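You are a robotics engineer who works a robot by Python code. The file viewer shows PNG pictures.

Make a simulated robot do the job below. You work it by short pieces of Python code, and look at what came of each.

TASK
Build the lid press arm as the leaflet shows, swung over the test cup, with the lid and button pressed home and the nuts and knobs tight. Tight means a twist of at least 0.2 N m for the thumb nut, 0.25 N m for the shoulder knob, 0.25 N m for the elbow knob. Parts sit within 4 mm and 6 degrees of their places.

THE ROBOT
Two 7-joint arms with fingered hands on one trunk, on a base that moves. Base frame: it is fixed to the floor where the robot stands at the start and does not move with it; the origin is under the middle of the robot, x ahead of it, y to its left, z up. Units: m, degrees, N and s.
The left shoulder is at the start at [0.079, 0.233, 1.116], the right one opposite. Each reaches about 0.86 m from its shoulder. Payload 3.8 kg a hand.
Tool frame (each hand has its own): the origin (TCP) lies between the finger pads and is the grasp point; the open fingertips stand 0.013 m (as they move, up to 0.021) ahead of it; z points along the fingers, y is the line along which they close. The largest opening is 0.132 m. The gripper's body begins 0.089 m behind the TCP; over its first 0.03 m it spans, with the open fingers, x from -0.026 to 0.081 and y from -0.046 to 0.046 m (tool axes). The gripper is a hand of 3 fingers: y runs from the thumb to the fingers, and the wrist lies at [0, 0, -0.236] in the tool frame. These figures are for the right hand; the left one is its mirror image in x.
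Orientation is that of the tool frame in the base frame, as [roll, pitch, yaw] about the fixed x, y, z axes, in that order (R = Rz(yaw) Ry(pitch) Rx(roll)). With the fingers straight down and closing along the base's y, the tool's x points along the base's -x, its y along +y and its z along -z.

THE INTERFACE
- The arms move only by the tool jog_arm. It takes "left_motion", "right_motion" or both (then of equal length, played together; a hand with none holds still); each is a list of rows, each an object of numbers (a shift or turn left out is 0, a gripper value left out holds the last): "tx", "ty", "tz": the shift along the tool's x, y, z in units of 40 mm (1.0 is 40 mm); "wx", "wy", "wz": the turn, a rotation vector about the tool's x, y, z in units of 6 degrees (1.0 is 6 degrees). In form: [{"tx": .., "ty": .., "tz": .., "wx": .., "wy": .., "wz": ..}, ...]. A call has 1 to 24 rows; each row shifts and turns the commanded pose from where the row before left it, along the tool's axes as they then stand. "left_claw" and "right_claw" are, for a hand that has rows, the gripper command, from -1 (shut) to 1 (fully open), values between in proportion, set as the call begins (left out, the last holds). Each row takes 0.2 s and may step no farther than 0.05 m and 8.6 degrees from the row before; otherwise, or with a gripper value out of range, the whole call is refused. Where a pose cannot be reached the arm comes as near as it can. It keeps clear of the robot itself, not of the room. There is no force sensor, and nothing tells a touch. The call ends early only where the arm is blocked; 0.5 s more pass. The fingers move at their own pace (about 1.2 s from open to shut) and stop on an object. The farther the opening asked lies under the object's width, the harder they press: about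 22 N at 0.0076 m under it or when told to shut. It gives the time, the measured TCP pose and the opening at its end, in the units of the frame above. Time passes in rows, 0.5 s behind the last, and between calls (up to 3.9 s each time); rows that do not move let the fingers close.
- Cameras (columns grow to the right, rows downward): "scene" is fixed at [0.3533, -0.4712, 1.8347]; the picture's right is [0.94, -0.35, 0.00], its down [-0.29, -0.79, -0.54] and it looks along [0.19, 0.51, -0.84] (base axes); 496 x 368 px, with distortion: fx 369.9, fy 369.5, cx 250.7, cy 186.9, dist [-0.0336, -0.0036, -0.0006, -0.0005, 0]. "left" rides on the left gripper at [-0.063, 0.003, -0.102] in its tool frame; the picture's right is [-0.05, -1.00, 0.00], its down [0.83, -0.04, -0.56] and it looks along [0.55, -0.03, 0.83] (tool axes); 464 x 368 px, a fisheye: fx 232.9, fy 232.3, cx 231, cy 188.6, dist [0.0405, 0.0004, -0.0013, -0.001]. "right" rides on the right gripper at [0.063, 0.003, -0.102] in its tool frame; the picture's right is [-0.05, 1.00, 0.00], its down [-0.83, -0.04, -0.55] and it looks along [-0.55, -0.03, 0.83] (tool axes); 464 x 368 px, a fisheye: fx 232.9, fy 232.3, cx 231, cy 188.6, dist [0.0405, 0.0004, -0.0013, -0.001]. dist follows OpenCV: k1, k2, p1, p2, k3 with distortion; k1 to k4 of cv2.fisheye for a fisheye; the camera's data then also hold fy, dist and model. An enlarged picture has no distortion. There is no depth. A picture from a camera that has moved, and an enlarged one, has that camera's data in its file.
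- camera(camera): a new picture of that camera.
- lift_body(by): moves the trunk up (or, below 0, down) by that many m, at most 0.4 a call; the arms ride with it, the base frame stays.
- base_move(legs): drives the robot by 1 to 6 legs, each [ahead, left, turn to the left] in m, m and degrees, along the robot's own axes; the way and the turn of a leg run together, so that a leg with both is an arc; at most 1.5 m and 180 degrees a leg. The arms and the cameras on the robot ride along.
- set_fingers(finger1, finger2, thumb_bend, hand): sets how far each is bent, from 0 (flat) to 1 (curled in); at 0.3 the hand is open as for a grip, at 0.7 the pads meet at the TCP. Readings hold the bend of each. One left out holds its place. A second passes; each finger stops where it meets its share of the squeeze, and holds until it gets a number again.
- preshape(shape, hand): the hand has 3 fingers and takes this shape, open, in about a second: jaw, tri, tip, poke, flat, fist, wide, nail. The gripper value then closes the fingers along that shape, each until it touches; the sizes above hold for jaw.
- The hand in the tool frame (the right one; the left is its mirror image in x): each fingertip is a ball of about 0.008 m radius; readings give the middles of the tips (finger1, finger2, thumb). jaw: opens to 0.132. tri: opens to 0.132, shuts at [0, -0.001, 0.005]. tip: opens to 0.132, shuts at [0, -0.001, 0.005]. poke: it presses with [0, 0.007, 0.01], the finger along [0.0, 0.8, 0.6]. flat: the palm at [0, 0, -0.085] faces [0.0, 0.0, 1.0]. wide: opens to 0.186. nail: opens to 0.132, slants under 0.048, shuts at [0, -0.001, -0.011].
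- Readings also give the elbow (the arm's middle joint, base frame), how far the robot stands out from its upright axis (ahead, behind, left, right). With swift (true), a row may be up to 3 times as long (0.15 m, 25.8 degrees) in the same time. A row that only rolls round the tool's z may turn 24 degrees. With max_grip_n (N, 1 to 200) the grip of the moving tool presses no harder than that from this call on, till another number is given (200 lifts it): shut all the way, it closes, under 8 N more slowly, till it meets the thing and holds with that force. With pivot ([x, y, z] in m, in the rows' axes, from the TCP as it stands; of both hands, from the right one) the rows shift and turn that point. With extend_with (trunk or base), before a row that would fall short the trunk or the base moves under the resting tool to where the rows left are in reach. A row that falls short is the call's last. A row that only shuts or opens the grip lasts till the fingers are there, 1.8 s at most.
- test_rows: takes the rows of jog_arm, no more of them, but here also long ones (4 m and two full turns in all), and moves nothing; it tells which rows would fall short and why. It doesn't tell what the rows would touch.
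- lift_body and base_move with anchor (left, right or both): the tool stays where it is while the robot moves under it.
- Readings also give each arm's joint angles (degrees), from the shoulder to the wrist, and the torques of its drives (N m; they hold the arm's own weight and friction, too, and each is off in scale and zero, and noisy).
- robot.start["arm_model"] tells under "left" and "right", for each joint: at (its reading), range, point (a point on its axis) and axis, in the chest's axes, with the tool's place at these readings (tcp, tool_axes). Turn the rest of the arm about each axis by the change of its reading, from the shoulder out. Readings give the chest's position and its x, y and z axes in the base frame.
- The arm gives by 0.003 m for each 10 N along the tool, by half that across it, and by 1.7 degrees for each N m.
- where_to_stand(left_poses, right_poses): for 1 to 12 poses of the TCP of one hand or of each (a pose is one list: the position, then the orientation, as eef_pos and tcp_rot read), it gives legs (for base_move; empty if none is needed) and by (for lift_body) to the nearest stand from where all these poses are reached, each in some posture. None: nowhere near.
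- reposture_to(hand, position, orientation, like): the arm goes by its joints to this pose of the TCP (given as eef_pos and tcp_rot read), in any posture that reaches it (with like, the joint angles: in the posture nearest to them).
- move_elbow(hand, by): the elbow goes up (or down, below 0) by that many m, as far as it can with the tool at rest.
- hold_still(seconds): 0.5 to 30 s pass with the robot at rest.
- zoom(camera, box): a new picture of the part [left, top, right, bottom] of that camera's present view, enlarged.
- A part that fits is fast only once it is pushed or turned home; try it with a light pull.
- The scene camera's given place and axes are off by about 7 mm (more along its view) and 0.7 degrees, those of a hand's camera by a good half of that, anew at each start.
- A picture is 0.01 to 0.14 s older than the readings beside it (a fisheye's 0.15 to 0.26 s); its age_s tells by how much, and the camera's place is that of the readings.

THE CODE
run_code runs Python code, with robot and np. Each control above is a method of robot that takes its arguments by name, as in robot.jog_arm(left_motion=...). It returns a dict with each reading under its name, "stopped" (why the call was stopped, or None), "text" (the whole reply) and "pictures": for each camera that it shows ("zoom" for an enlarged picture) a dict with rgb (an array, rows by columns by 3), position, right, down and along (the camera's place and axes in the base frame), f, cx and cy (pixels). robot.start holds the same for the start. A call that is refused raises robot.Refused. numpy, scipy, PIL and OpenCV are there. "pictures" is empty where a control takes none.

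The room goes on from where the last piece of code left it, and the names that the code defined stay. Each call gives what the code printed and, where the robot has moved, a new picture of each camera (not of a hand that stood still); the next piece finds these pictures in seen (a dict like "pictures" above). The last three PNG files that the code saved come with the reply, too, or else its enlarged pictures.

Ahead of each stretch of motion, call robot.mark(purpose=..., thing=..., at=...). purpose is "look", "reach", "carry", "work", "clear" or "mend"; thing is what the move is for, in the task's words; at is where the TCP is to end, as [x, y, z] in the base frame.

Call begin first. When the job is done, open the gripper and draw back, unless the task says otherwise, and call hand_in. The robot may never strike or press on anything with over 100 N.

Request:
begin()

```text
The code runs in /workdir/runs/start0.
time_s: 0.0
left_eef_pos: [0.4256, 0.289, 1.1464]
left_tcp_rot: [179.9, 0.0, 180.0]
left_width: 0.132
left_shape: jaw
left_bend: [0.3, 0.3, 0.3]
left_fingertips: [[-0.0122, 0.0744, 0.0049], [0.0114, 0.0744, 0.0051], [0.0004, -0.0752, 0.0043]]
left_joint angles: [131.4, 86.1, -67.6, 100.7, -61.1, 115.2, -38.0]
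left_joint torques: [9.05, 0.3, 5.88, -1.78, -0.04, -0.01, 0.0]
left_elbow: [0.2403, 0.482, 1.2424]
right_eef_pos: [0.2921, -0.0839, 1.2308]
right_tcp_rot: [179.9, 0.0, 179.9]
right_width: 0.1316
right_shape: jaw
right_bend: [0.3, 0.3, 0.3]
right_fingertips: [[0.0122, 0.0738, 0.0049], [-0.0121, 0.0735, 0.0056], [0.0007, -0.0754, 0.0048]]
right_joint angles: [146.8, 57.2, -55.2, 102.7, 138.3, -115.2, 7.3]
right_joint torques: [13.89, 0.97, 2.12, -4.32, -0.03, -0.03, 0.0]
right_elbow: [0.3078, -0.3447, 1.3214]
trunk travel left (down, up): [-0.4, 0.082]
robot x, y, heading: [-0.002, 0.0009, 0.2]
stands out: [0.513, 0.28, 0.548, 0.414]
chest position: [0.0333, -0.0001, 1.1019]
chest axes: [[0.9148, 0.0, -0.4039], [0.0, 1.0, 0.0], [0.4039, 0.0, 0.9148]]
at 0 s; pictures: scene, right, left
```

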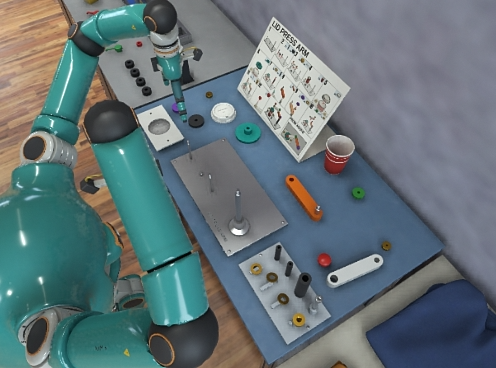

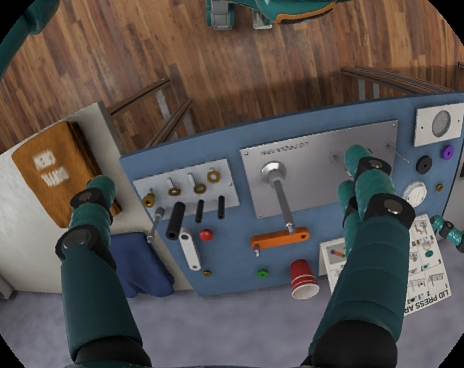

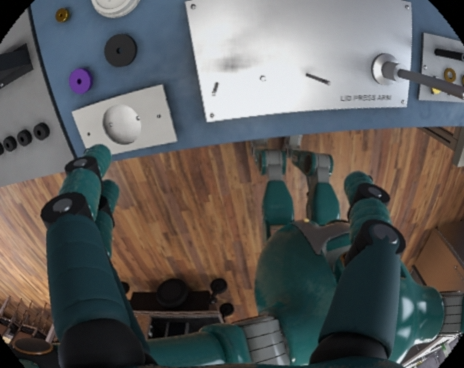

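```python
r=robot.zoom(camera="scene", box=[230,10,360,165])
print(r['text'])
print({k:(v if k!='rgb' else v.shape) for k,v in r['pictures']['zoom'].items()})
print(robot.start.keys())
```

```text
2.35 times; it has an f, cx and cy of its own
{'position': array([ 0.3533, -0.4712,  1.8347]), 'right': array([ 0.9375, -0.3479,  0.    ]), 'down': array([-0.2917, -0.7861, -0.5449]), 'along': array([ 0.1896,  0.5109, -0.8385]), 'f': 869.0, 'cx': 142.4, 'cy': 420.3, 'age_s': 0.022, 'rgb': (369, 496, 3)}
dict_keys(['stopped', 'text', 'time_s', 'left_eef_pos', 'left_tcp_rot', 'left_width', 'left_shape', 'left_bend', 'left_fingertips', 'left_joint angles', 'left_joint torques', 'left_elbow', 'right_eef_pos', 'right_tcp_rot', 'right_width', 'right_shape', 'right_bend', 'right_fingertips', 'right_joint angles', 'right_joint torques', 'right_elbow', 'trunk travel left (down, up)', 'robot x, y, heading', 'stands out', 'chest position', 'chest axes', 'pictures', 'arm_model'])
at 0 s; pictures: 002_zoom.png
```

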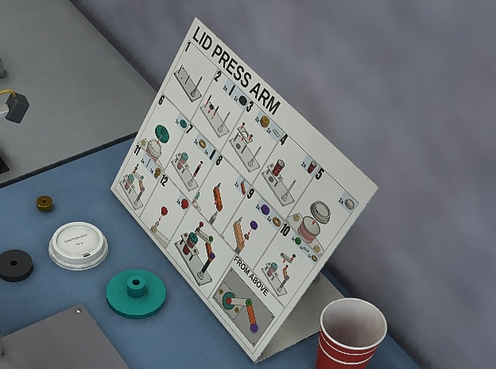

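```python
import cv2
from PIL import Image
def Z(cam,box):
    r=robot.zoom(camera=cam, box=box)
    return r['pictures']['zoom']
def save(a,name,scale=1):
    if scale!=1:
        a=cv2.resize(a,None,fx=scale,fy=scale,interpolation=cv2.INTER_CUBIC)
    Image.fromarray(a).save(name)
def ray(p,u,v):
    d=p['along']+p['right']*(u-p['cx'])/p['f']+p['down']*(v-p['cy'])/p['f']
    return d/np.linalg.norm(d)
def proj(p,X):
    d=np.asarray(X)-p['position']
    z=d@p['along']
    return np.array([p['cx']+p['f']*(d@p['right'])/z,p['cy']+p['f']*(d@p['down'])/z])
p0=r['pictures']['zoom']
corn=[(196,17),(378,187),(254,362),(110,189)]
rays=[ray(p0,*c) for c in corn]
tiles=[]
for bx in [(240,10),(280,10),(240,55),(290,55),(240,100),(290,100),(270,120)]:
    t=Z("scene",[bx[0],bx[1],bx[0]+80,bx[1]+60]); tiles.append(t)
    print(t['f'],t['cx'],t['cy'],t['rgb'].shape)
W,H=1500,1200
def rectify(tiles,rays,W,H):
    out=np.zeros((H,W,3),np.float32);wt=np.zeros((H,W,1),np.float32)
    for t in tiles:
        pts=np.array([proj(t,t['position']+d) for d in rays],np.float32)
        Hm=cv2.getPerspectiveTransform(pts,np.array([[0,0],[W,0],[W,H],[0,H]],np.float32))
        im=cv2.warpPerspective(t['rgb'].astype(np.float32),Hm,(W,H),flags=cv2.INTER_CUBIC)
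        m=np.zeros(t['rgb'].shape[:2],np.float32);m[3:-3,3:-3]=1
        m=cv2.warpPerspective(m,Hm,(W,H))[...,None]
        out+=im*m;wt+=m
    return np.clip(out/np.maximum(wt,1e-3),0,255).astype(np.uint8)
L=rectify(tiles,rays,W,H)
save(L,'leaflet.png')
```

```text
2228.4 69.4 1075.9 (369, 496, 3)
2216.4 -171.6 1072.1 (369, 496, 3)
2249.7 68.5 807.1 (369, 496, 3)
2237.5 -234.9 804.7 (369, 496, 3)
2262.1 68.0 533.3 (369, 496, 3)
2252.8 -237.2 532.7 (369, 496, 3)
2262.1 -115.8 410.8 (369, 496, 3)
at 0 s; pictures: leaflet.png
```

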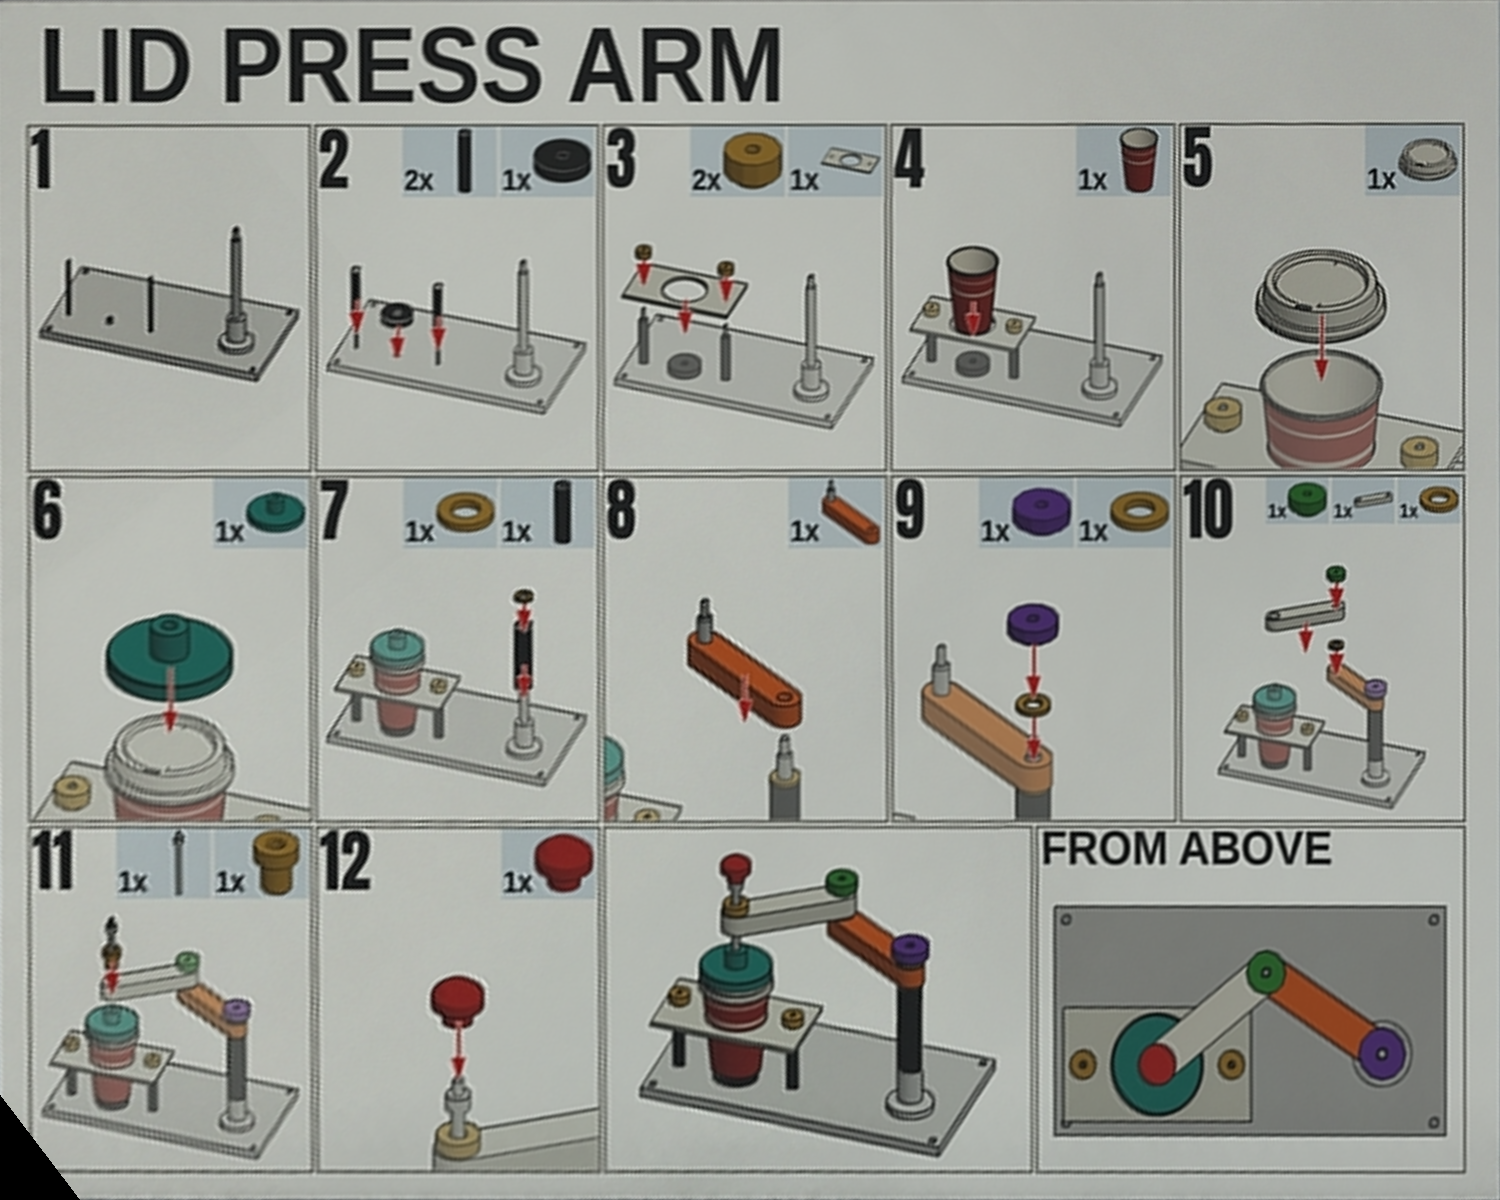

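```python
L=rectify(tiles,rays,2800,2000)
save(L[190:800,0:1700],'l1.png')
save(L[780:1390,1100:2800],'l2.png')
save(L[1360:2000,0:2800],'l3.png',0.7)
```

```text
at 0 s; pictures: l1.png, l2.png, l3.png
```

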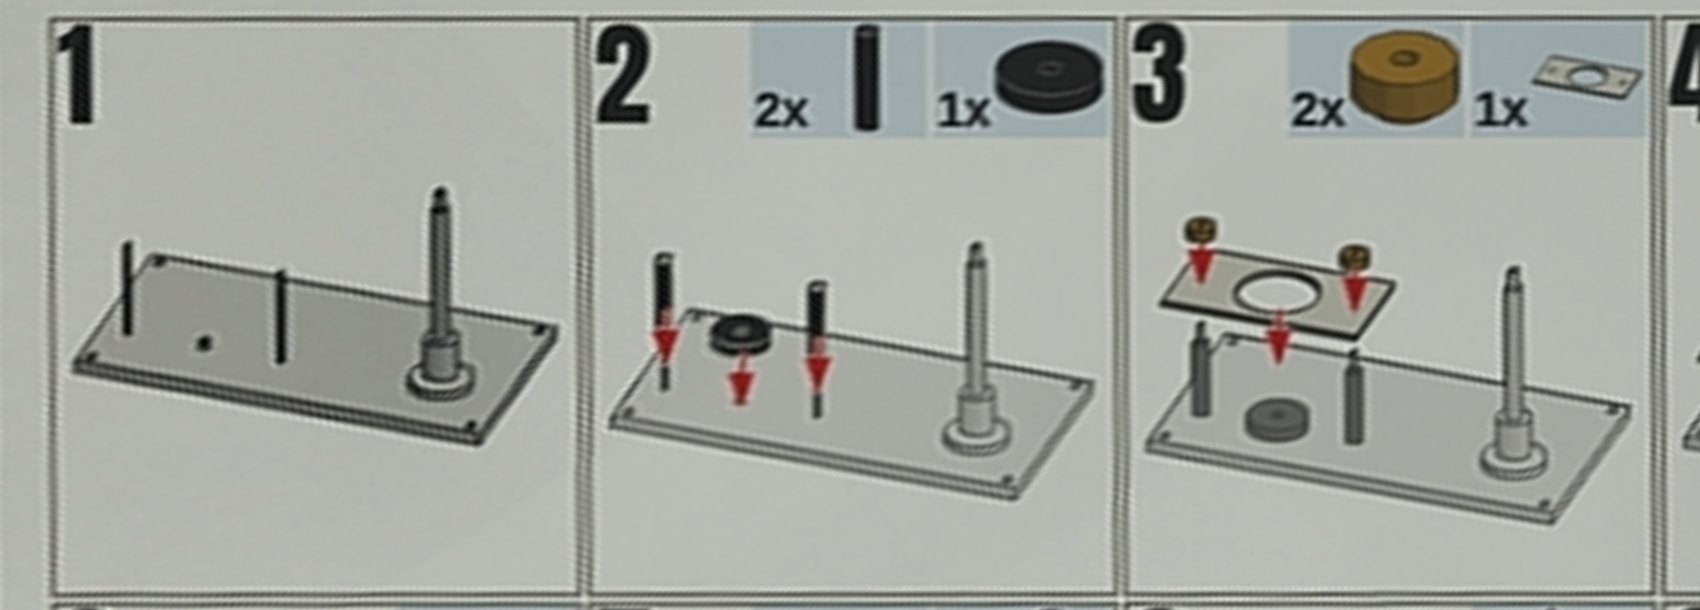

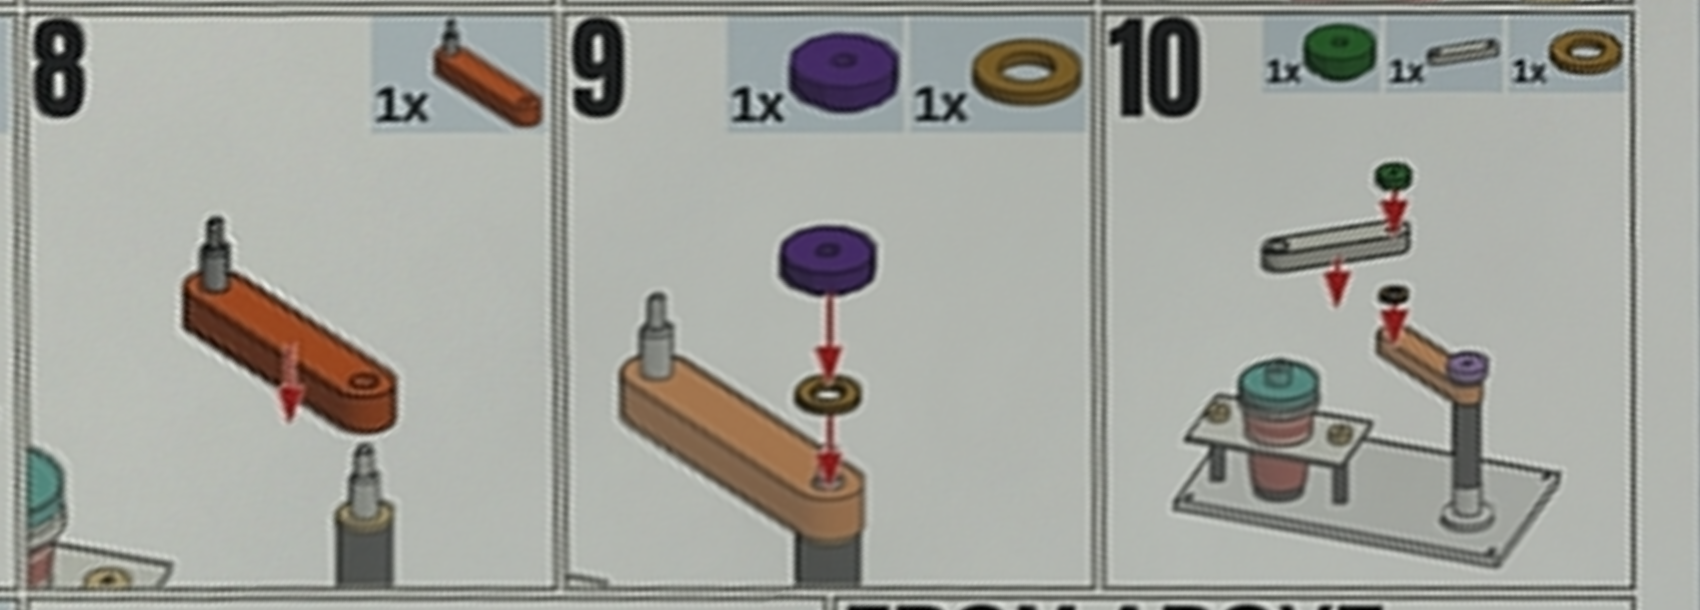

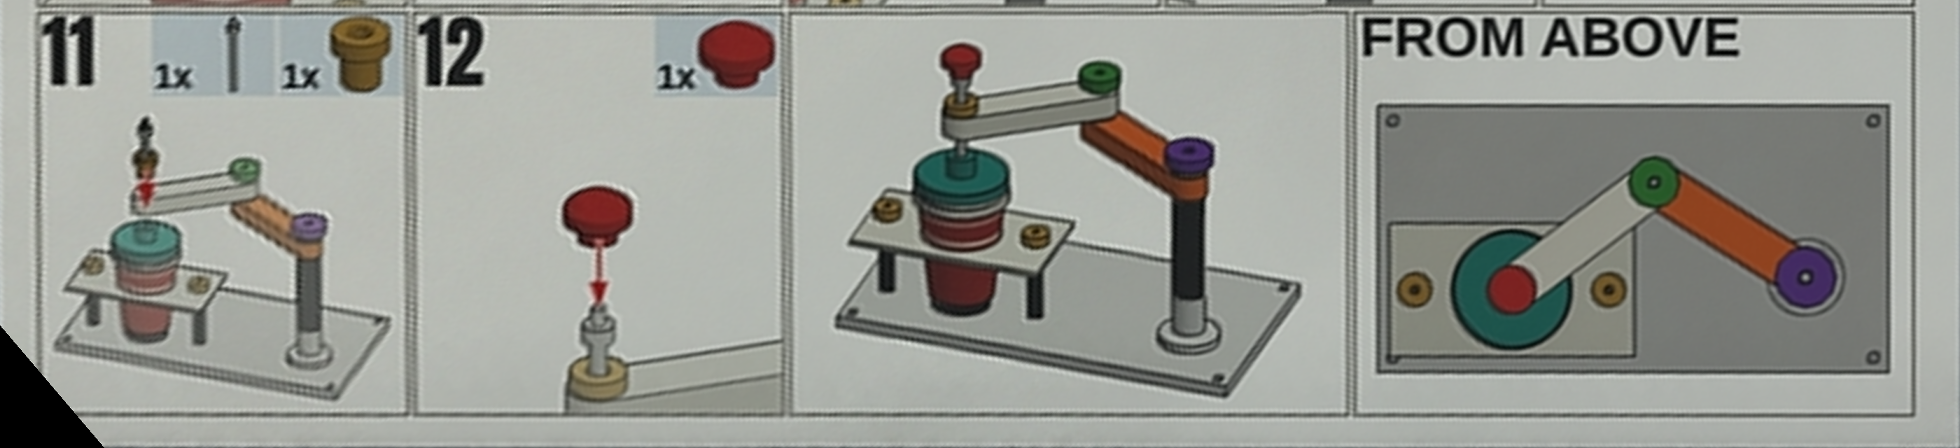

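```python
a=Z("scene",[232,240,342,345]); save(a['rgb'],'a.png',2.5)
b=Z("scene",[130,80,270,170]); save(b['rgb'],'b.png',2.5)
c=Z("scene",[270,160,410,300]); save(c['rgb'],'c.png',2.5)
```

```text
at 0 s; pictures: a.png, b.png, c.png
```

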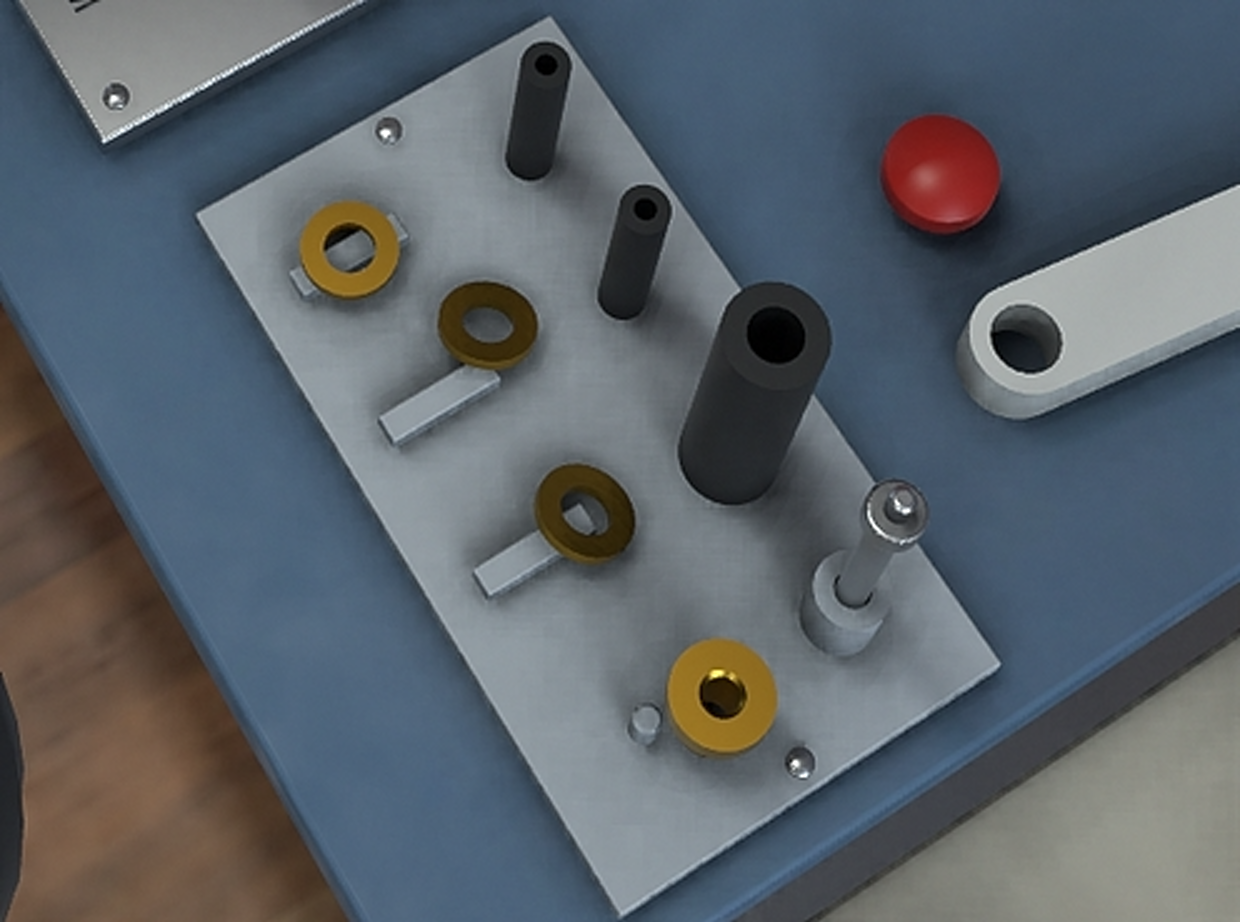

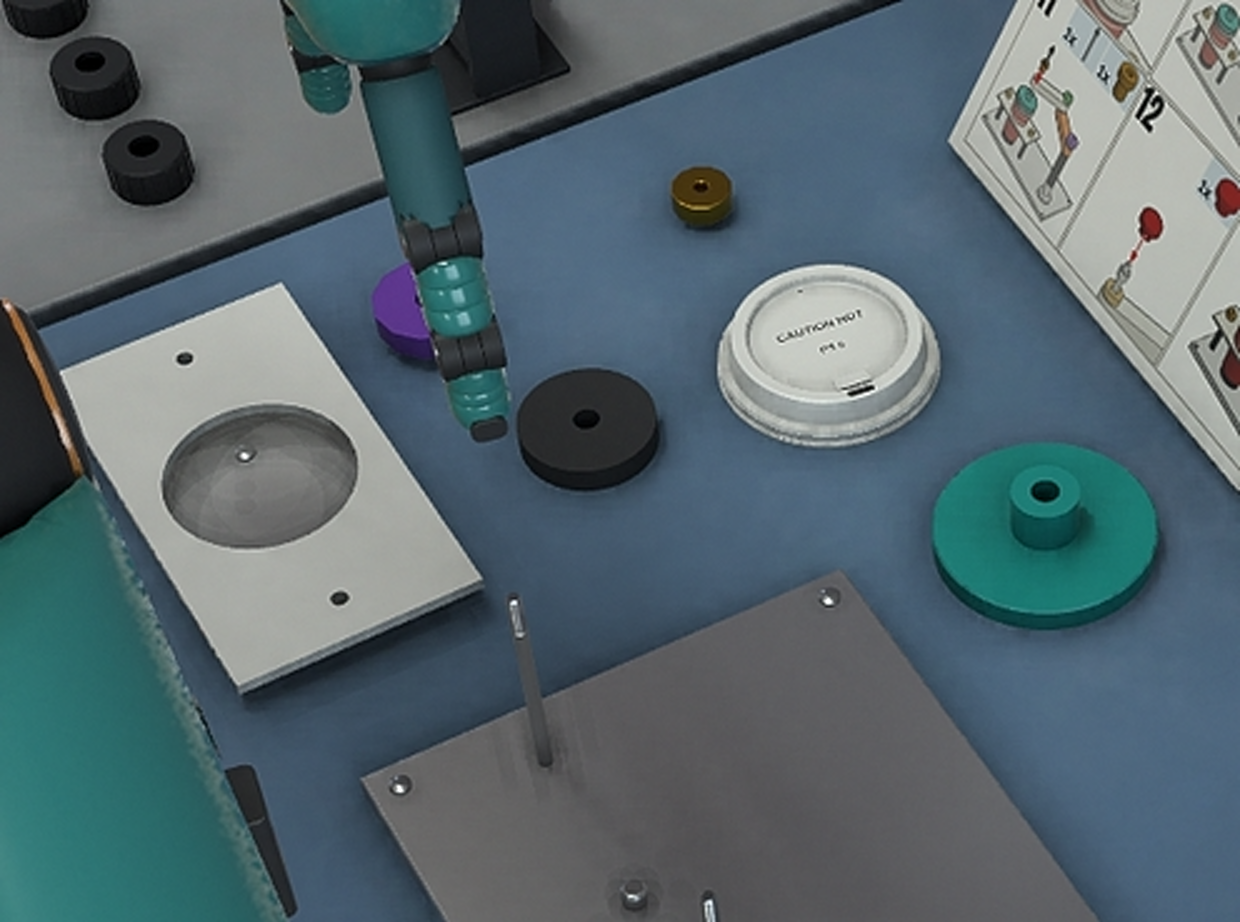

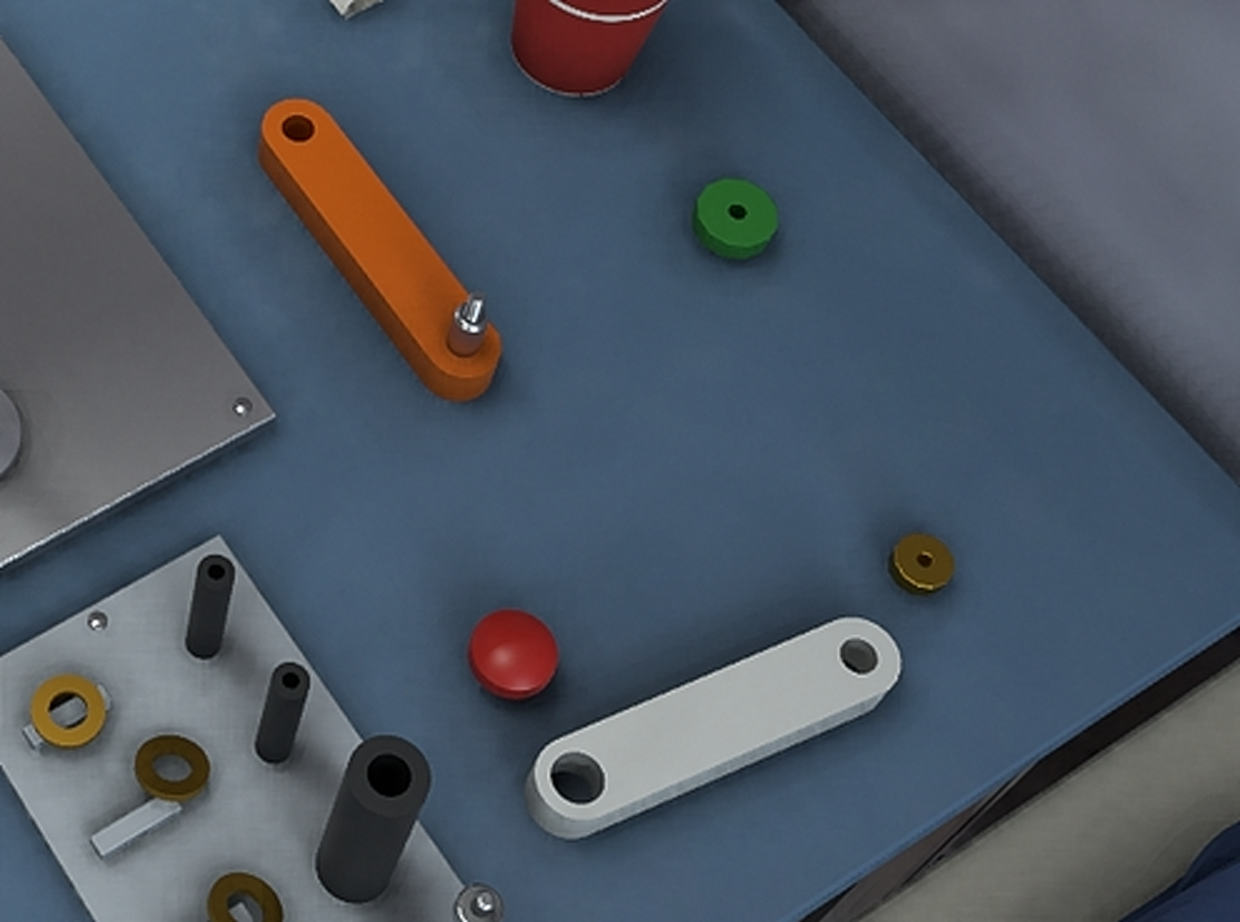

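```python
a=Z("right",[125,150,250,245]); save(a['rgb'],'a.png',2.5)
b=Z("left",[170,0,464,140]); save(b['rgb'],'b.png',2.5)
c=Z("left",[30,0,200,170]); save(c['rgb'],'c.png',2.5)
for p in (a,b,c): print({k:v for k,v in p.items() if k!='rgb'})
print(robot.start['arm_model'])
print({k:v for k,v in robot.start['pictures']['right'].items() if k!='rgb'})
```

```text
{'position': array([ 0.2282, -0.081 ,  1.3324]), 'right': array([5.240e-02, 9.986e-01, 8.000e-04]), 'down': array([ 0.8305, -0.044 ,  0.5553]), 'along': array([ 0.5545, -0.0284, -0.8317]), 'f': 804.3, 'cx': 397.0, 'cy': 197.5, 'age_s': 0.191}
{'position': array([0.4886, 0.2943, 1.2488]), 'right': array([ 5.130e-02, -9.986e-01, -2.000e-04]), 'down': array([-0.8308, -0.0428,  0.555 ]), 'along': array([-0.5542, -0.0284, -0.8319]), 'f': 187.1, 'cx': 62.6, 'cy': 401.0, 'age_s': 0.185}
{'position': array([0.4886, 0.2943, 1.2488]), 'right': array([ 5.130e-02, -9.986e-01, -2.000e-04]), 'down': array([-0.8308, -0.0428,  0.555 ]), 'along': array([-0.5542, -0.0284, -0.8319]), 'f': 224.8, 'cx': 481.9, 'cy': 481.9, 'age_s': 0.185}
{'left': {'at': [131.36, 86.14, -67.57, 100.69, -61.11, 115.16, -38.04], 'range': [[-66.0, 170.0], [-23.0, 147.0], [-147.0, 147.0], [2.0, 144.0], [-164.0, 164.0], [-115.0, 115.0], [-172.0, 172.0]], 'point': [[0.02, 0.1739, 0.0], [0.0353, 0.2329, 0.0324], [0.0614, 0.3123, 0.081], [0.1339, 0.4809, 0.2157], [0.1762, 0.4337, 0.2927], [0.2447, 0.2895, 0.417], [0.2669, 0.2895, 0.3667]], 'axis': [[0.0, -0.9553, -0.2955], [-0.6607, -0.2218, 0.7171], [-0.2696, -0.8215, -0.5025], [0.8781, 0.0046, -0.4785], [-0.3385, 0.7128, -0.6143], [0.7204, 0.6164, 0.3181], [-0.404, 0.0, 0.9148]], 'slides': [False, False, False, False, False, False, False], 'tcp': [0.3402, 0.2895, 0.2008], 'tool_axes': [[-0.9148, -0.0001,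 -0.404], [-0.0001, 1.0, 0.0], [0.404, 0.0, -0.9148]]}, 'right': {'at': [146.83, 57.17, -55.2, 102.75, 138.34, -115.17, 7.32], 'range': [[-66.0, 170.0], [-23.0, 147.0], [-147.0, 147.0], [2.0, 144.0], [-164.0, 164.0], [-115.0, 115.0], [-172.0, 172.0]], 'point': [[0.02, -0.1739, 0.0], [0.0312, -0.2318, 0.0358], [0.0717, -0.2729, 0.1134], [0.1608, -0.3443, 0.3104], [0.1453, -0.2657, 0.3698], [0.0892, -0.0841, 0.4394], [0.1114, -0.084, 0.3891]], 'axis': [[0.0, -0.9553, 0.2955], [0.837, -0.1617, -0.5227], [0.4193, -0.4243, 0.8026], [-0.888, -0.3757, 0.2653], [-0.2768, 0.8973, 0.344], [0.9075, 0.1264, 0.4005], [0.4036, 0.0014, -0.9149]], 'slides': [False, False, False, False, False, False, False], 'tcp': [0.1846, -0.0838, 0.2231], 'tool_axes': [[-0.9149, 0.001, -0.4036], [0.0004, 1.0, 0.0017], [0.4036, 0.0014, -0.9149]]}}
{'position': array([ 0.2282, -0.081 ,  1.3324]), 'right': array([5.240e-02, 9.986e-01, 8.000e-04]), 'down': array([ 0.8305, -0.044 ,  0.5553]), 'along': array([ 0.5545, -0.0284, -0.8317]), 'f': 232.9, 'cx': 231.0, 'cy': 188.6, 'fy': 232.3, 'dist': array([ 0.0405,  0.0004, -0.0013, -0.001 ]), 'model': 'fisheye', 'age_s': 0.191}
at 0 s; pictures: a.png, b.png, c.png
```

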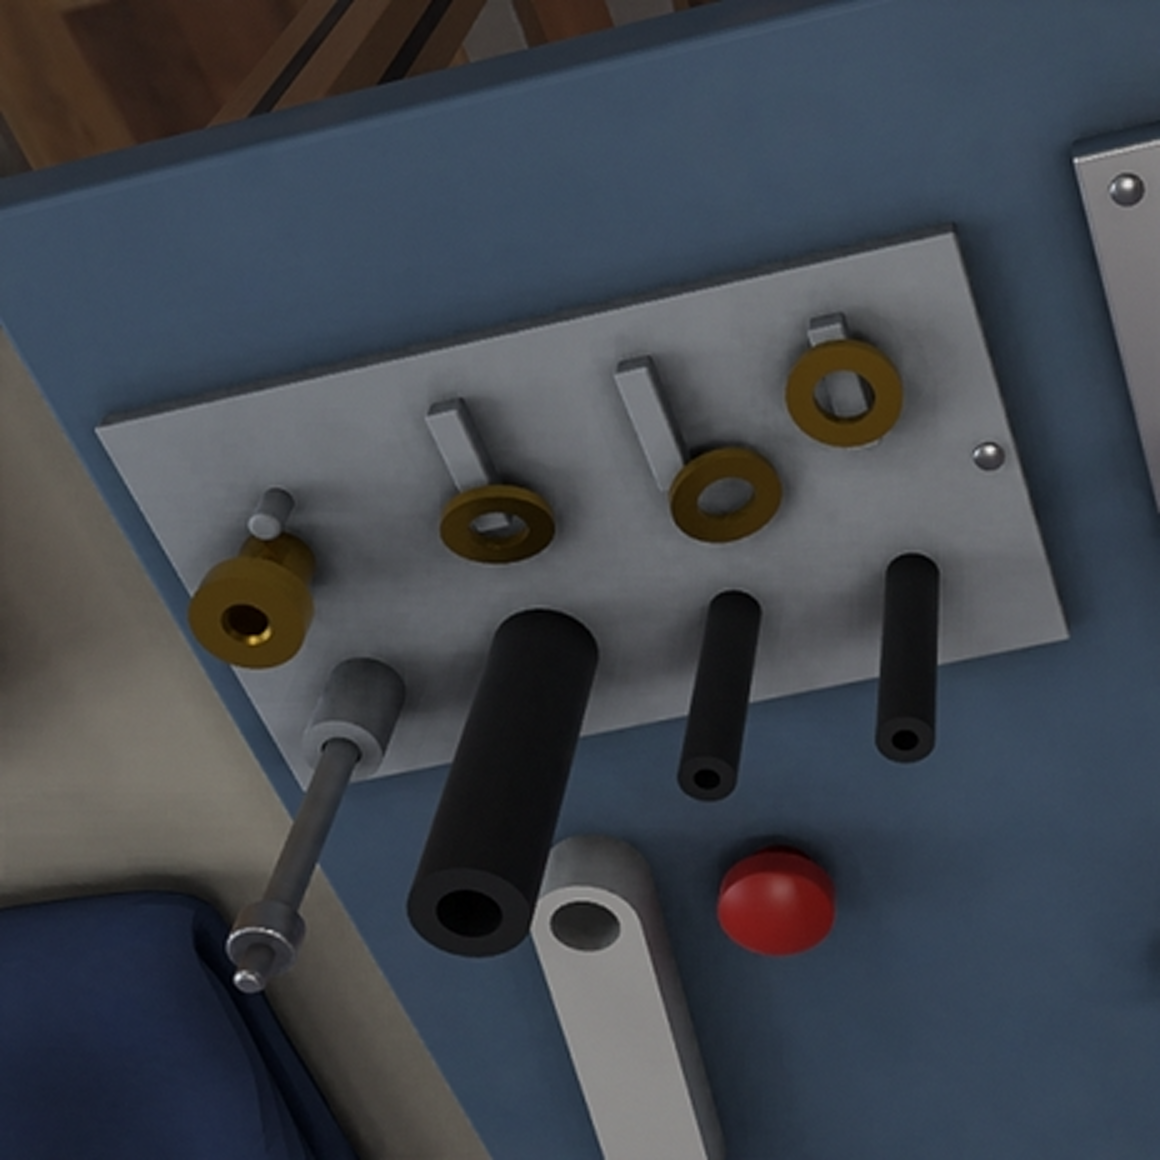

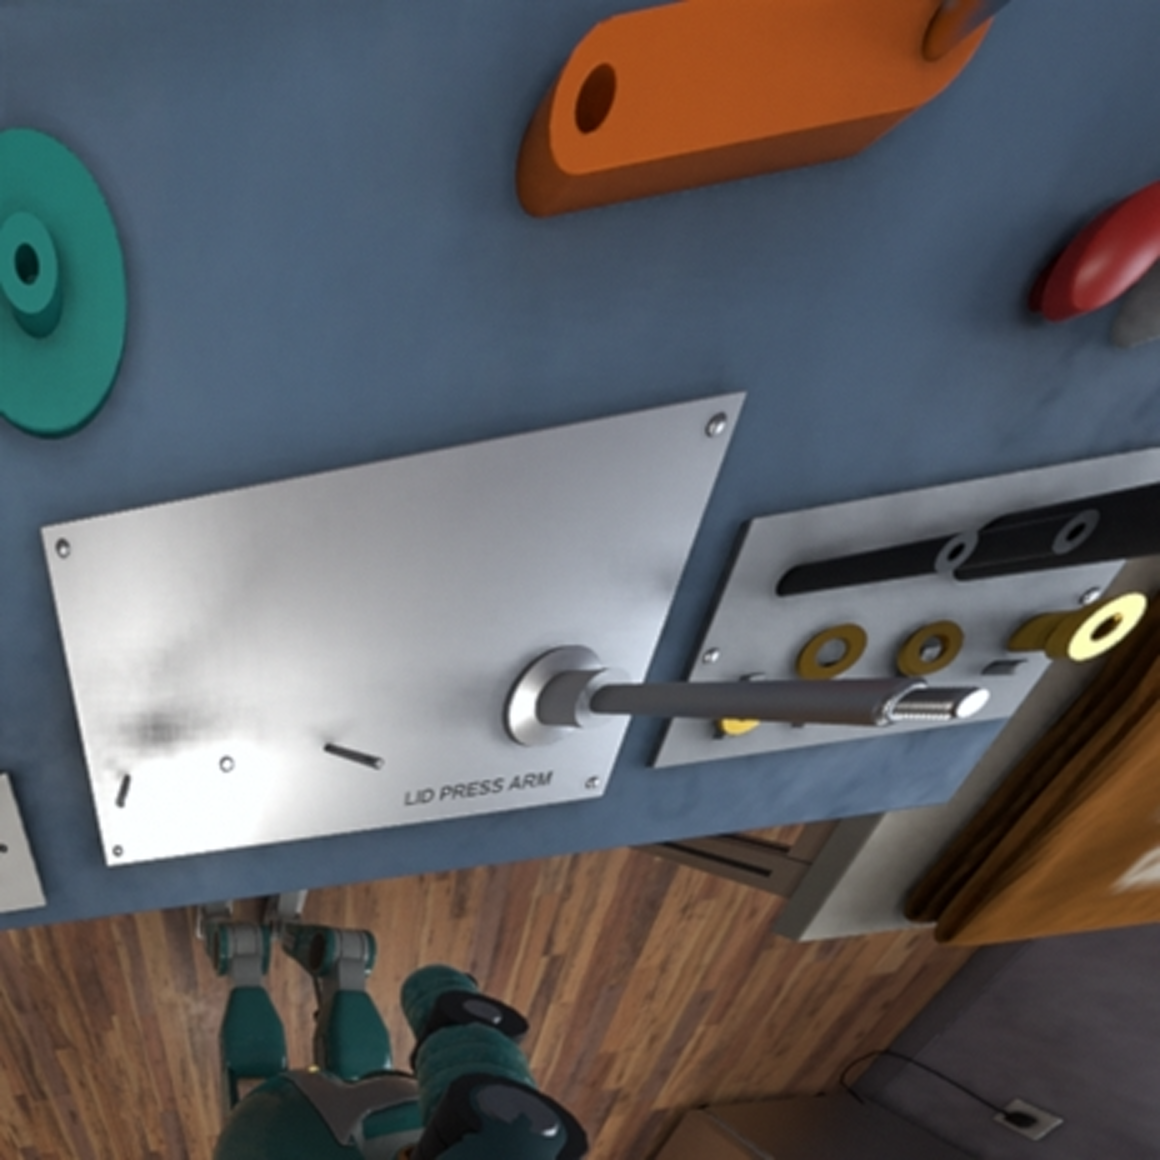

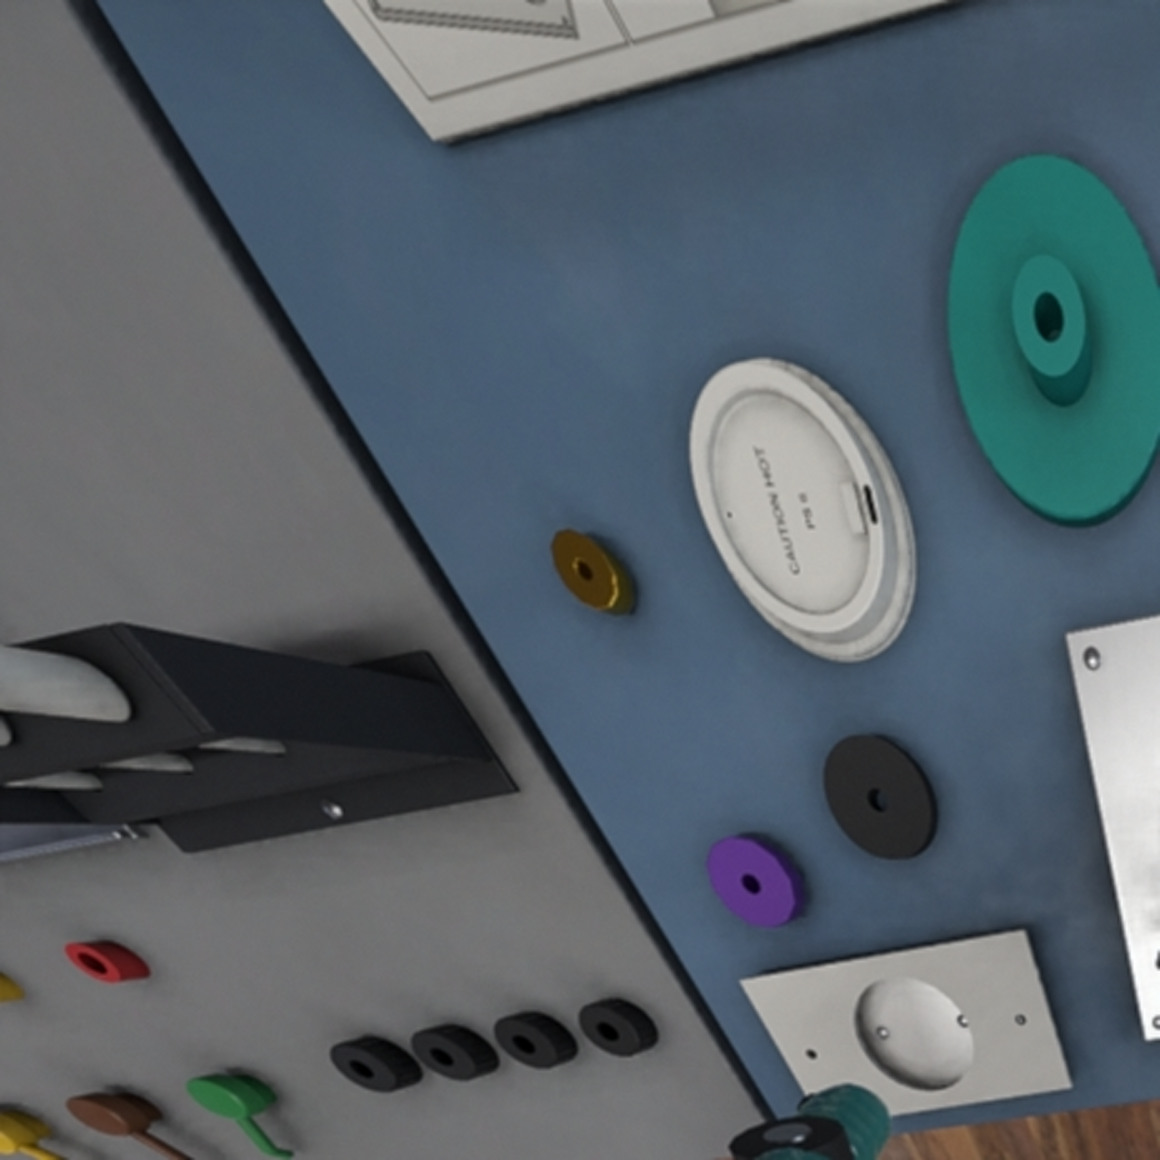

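```python
import time, pickle
lib = r'''
import numpy as np, cv2
from PIL import Image, ImageDraw
from scipy.spatial.transform import Rotation as Rot
from scipy.optimize import least_squares, minimize
from scipy.ndimage import map_coordinates, gaussian_filter
np.set_printoptions(precision=4,suppress=True,linewidth=160)
A=lambda *x: np.array(x if len(x)>1 else x[0],float)
def save(a,name,scale=1):
    if scale!=1: a=cv2.resize(a,None,fx=scale,fy=scale,interpolation=cv2.INTER_CUBIC)
    Image.fromarray(a).save(name)
if 'CAL' not in globals():
    CAL={c:np.zeros(6) for c in ('scene','left','right')}   # in camera axes: shift (m), rotvec (rad)
def pose(p,cal=None):
    cal=(cal or CAL)[p['cam']]
    R=np.c_[p['right'],p['down'],p['along']]
    U,_,Vt=np.linalg.svd(R); R=U@Vt
    return p['position']+R@cal[:3], R@Rot.from_rotvec(cal[3:]).as_matrix()
def cproj(p,d):
    d=np.atleast_2d(d)
    if p.get('model')=='fisheye':
        r=np.hypot(d[:,0],d[:,1]); th=np.arctan2(r,d[:,2]); k=p['dist']
        td=th*(1+k[0]*th**2+k[1]*th**4+k[2]*th**6+k[3]*th**8)
        s=td/np.maximum(r,1e-12); x=d[:,0]*s; y=d[:,1]*s
        return np.c_[p['cx']+p['f']*x,p['cy']+p['fy']*y]
    x=d[:,0]/d[:,2]; y=d[:,1]/d[:,2]
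    if 'dist' in p:
        k1,k2,p1,p2,k3=p['dist']; r2=x*x+y*y; s=1+k1*r2+k2*r2**2+k3*r2**3
        x,y=x*s+2*p1*x*y+p2*(r2+2*x*x), y*s+p1*(r2+2*y*y)+2*p2*x*y
    return np.c_[p['cx']+p['f']*x,p['cy']+p.get('fy',p['f'])*y]
def proj(p,X,cal=None):
    o,R=pose(p,cal); X=np.asarray(X,float)
    u=cproj(p,(np.atleast_2d(X)-o)@R)
    return u[0] if X.ndim==1 else u
def cray(p,u,v):
    x=(u-p['cx'])/p['f']; y=(v-p['cy'])/p.get('fy',p['f'])
    if p.get('model')=='fisheye':
        td=np.hypot(x,y); th=td; k=p['dist']
        for i in range(20): th=td/(1+k[0]*th**2+k[1]*th**4+k[2]*th**6+k[3]*th**8)
        return A(np.sin(th)*x/td,np.sin(th)*y/td,np.cos(th))
    if 'dist' in p:
        K=np.eye(3); x,y=cv2.undistortPoints(A([[[x,y]]]),K,np.array(p['dist']))[0,0]
    d=A(x,y,1); return d/np.linalg.norm(d)
def ray(p,u,v,cal=None):
    o,R=pose(p,cal); return o,R@cray(p,u,v)
def onz(p,u,v,z):
    o,d=ray(p,u,v); return o+d*(z-o[2])/d[2]
def tri(rays):
    M=np.zeros((3,3));b=np.zeros(3)
    for o,d in rays:
        P=np.eye(3)-np.outer(d,d); M+=P; b+=P@o
    X=np.linalg.solve(M,b)
    return X,[round(float(np.linalg.norm(np.cross(X-o,d)))*1000,2) for o,d in rays]
def Z(cam,box):
    p=robot.zoom(camera=cam,box=[float(b) for b in box])['pictures']['zoom']; p=dict(p); p['cam']=cam; return p
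def C(cam):
    p=dict(robot.camera(camera=cam)['pictures'][cam]); p['cam']=cam; return p
def ZX(full,X,half):
    # zoom on world point X, half-size in m
    o,R=pose(full); d=np.asarray(X)-o; D=np.linalg.norm(d); d=d/D
    a=np.cross(d,R[:,0]); a/=np.linalg.norm(a); b=np.cross(d,a)
    t=np.linspace(0,2*np.pi,16)[:,None]
    uv=proj(full,X+half*(np.cos(t)*a+np.sin(t)*b))
    H,W=full['rgb'].shape[:2]
    lo=uv.min(0);hi=uv.max(0)
    box=[max(0,lo[0]),max(0,lo[1]),min(W,hi[0]),min(H,hi[1])]
    return Z(full['cam'],box)
def samp(p,uv):
    uv=uv.astype(np.float32)
    return cv2.remap(p['rgb'],uv[...,0],uv[...,1],cv2.INTER_CUBIC,borderValue=0)
def grid_draw(im,n,c0,c1,half,step,sg0=1,sg1=1,lab=1000):
    I=Image.fromarray(im); D=ImageDraw.Draw(I,'RGBA')
    for k in range(int(np.ceil((c0-half)/step)),int(np.floor((c0+half)/step))+1):
        u=(n-1)/2+sg0*(k*step-c0)/half*n/2
        D.line([(u,0),(u,n)],fill=(255,255,0,60)); D.text((u+2,2),'%g'%round(k*step*lab,1),fill=(255,255,0,255))
    for k in range(int(np.ceil((c1-half)/step)),int(np.floor((c1+half)/step))+1):
        v=(n-1)/2+sg1*(k*step-c1)/half*n/2
        D.line([(0,v),(n,v)],fill=(255,255,0,60)); D.text((2,v+2),'%g'%round(k*step*lab,1),fill=(255,255,0,255))
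    return np.array(I)
def ortho(p,X,half,n=500,step=None,gam=1.0):
    # top view on plane z=X[2]; up = +x, left = +y
    s=(np.arange(n)-(n-1)/2)*2*half/n
    yy,xx=np.meshgrid(X[1]-s,X[0]-s)
    uv=proj(p,np.c_[xx.ravel(),yy.ravel(),np.full(n*n,X[2])]).reshape(n,n,2)
    im=samp(p,uv)
    if gam!=1: im=(255*(im/255.)**gam).astype(np.uint8)
    if step: im=grid_draw(im,n,X[1],X[0],half,step,-1,-1)
    return im
def view(p,X,half,n=500,gam=1.0):
    # virtual pinhole camera aimed at X, world up is up
    o,R=pose(p); d=np.asarray(X)-o; D=np.linalg.norm(d); d=d/D
    rt=np.cross(d,[0,0,1.]); rt/=np.linalg.norm(rt); dn=np.cross(d,rt)
    f=n/2/(half/D); c=(n-1)/2
    uu,vv=np.meshgrid((np.arange(n)-c)/f,(np.arange(n)-c)/f)
    dirs=d+uu[...,None]*rt+vv[...,None]*dn
    im=samp(p,cproj(p,dirs.reshape(-1,3)@R).reshape(n,n,2))
    if gam!=1: im=(255*(im/255.)**gam).astype(np.uint8)
    return dict(rgb=im,src=p,Rv=R.T@np.c_[rt,dn,d],fv=f,cv=c)
def v2s(V,u,v):
    return cproj(V['src'],V['Rv']@A((u-V['cv'])/V['fv'],(v-V['cv'])/V['fv'],1))[0]
def vray(V,u,v): return ray(V['src'],*v2s(V,u,v))
def vproj(V,X):
    o,R=pose(V['src']); d=(np.atleast_2d(X)-o)@R@V['Rv']
    return V['cv']+V['fv']*d[:,:2]/d[:,2:]
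def vdraw(V,curves=(),pts=(),ticks=True):
    I=Image.fromarray(V['rgb']); D=ImageDraw.Draw(I,'RGBA'); n=I.size[0]
    cols=[(255,0,0,255),(0,255,0,255),(0,200,255,255),(255,0,255,255),(255,255,0,255)]
    for i,c in enumerate(curves):
        for u,v in vproj(V,c): D.point((round(u),round(v)),fill=cols[i%5])
    for i,x in enumerate(pts):
        u,v=vproj(V,x)[0]; D.line([(u-5,v),(u+5,v)],fill=cols[i%5]); D.line([(u,v-5),(u,v+5)],fill=cols[i%5])
    if ticks:
        for k in range(0,n,50):
            D.line([(k,0),(k,6)],fill=(255,255,0,255)); D.line([(0,k),(6,k)],fill=(255,255,0,255))
            if k%100==0: D.text((k+2,6),str(k),fill=(255,255,0,255)); D.text((8,k),str(k),fill=(255,255,0,255))
    return np.array(I)
def sheet(ims,name,cols=3):
    h=max(i.shape[0] for i in ims); w=max(i.shape[1] for i in ims)
    rows=(len(ims)+cols-1)//cols; S=np.zeros((rows*h,min(cols,len(ims))*w,3),np.uint8)
    for k,i in enumerate(ims): S[k//cols*h:k//cols*h+i.shape[0],k%cols*w:k%cols*w+i.shape[1]]=i
    save(S,name)
def circ(X,r,n=90,nrm=(0,0,1),a0=0,a1=360):
    nrm=A(nrm); nrm=nrm/np.linalg.norm(nrm)
    e1=A(1,0,0)-nrm*nrm[0]; e1/=np.linalg.norm(e1); e2=np.cross(nrm,e1)
    t=np.radians(np.linspace(a0,a1,n,endpoint=False))[:,None]
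    return A(X)+r*(np.cos(t)*e1+np.sin(t)*e2)
'''
open('lib.py','w').write(lib); exec(lib)
F0={c:C(c) for c in ('scene','left','right')}
pts={'c_nl':dict(scene=(171,161),left=(207,122),right=(398,121)),
'c_fl':dict(scene=(225,138),left=(186,2)),
'c_nr':dict(scene=(228,255),left=(407,107),right=(241,150)),
'c_fr':dict(scene=(288,224),left=(412,2),right=(257,218))}
for k,v in pts.items():
    print(k,tri([ray(F0[c],*uv) for c,uv in v.items()]))
```

```text
c_nl (array([0.3657, 0.3261, 0.8463]), [5.1, 6.13, 6.85])
c_fl (array([0.5705, 0.3732, 0.8225]), [1.83, 1.83])
c_nr (array([ 0.4393, -0.0662,  0.8508]), [4.22, 3.65, 6.66])
c_fr (array([ 0.6431, -0.0299,  0.8477]), [7.98, 4.15, 7.54])
at 0 s; pictures: none, as the robot has not moved
```

```python
LM0={'nl':A(0.3657,0.3261,0.846),'fl':A(0.565,0.365,0.846),'nr':A(0.4393,-0.0662,0.846),'fr':A(0.6431,-0.0299,0.846)}
VV={}
ims=[]
for c in ('scene','left','right'):
    for k,X in LM0.items():
        p=ZX(F0[c],X,0.04); V=view(p,X,0.035,n=350); VV[c,k]=V; ims.append(vdraw(V))
sheet(ims,'a.png',4)
```

```text
at 0 s; pictures: a.png
```

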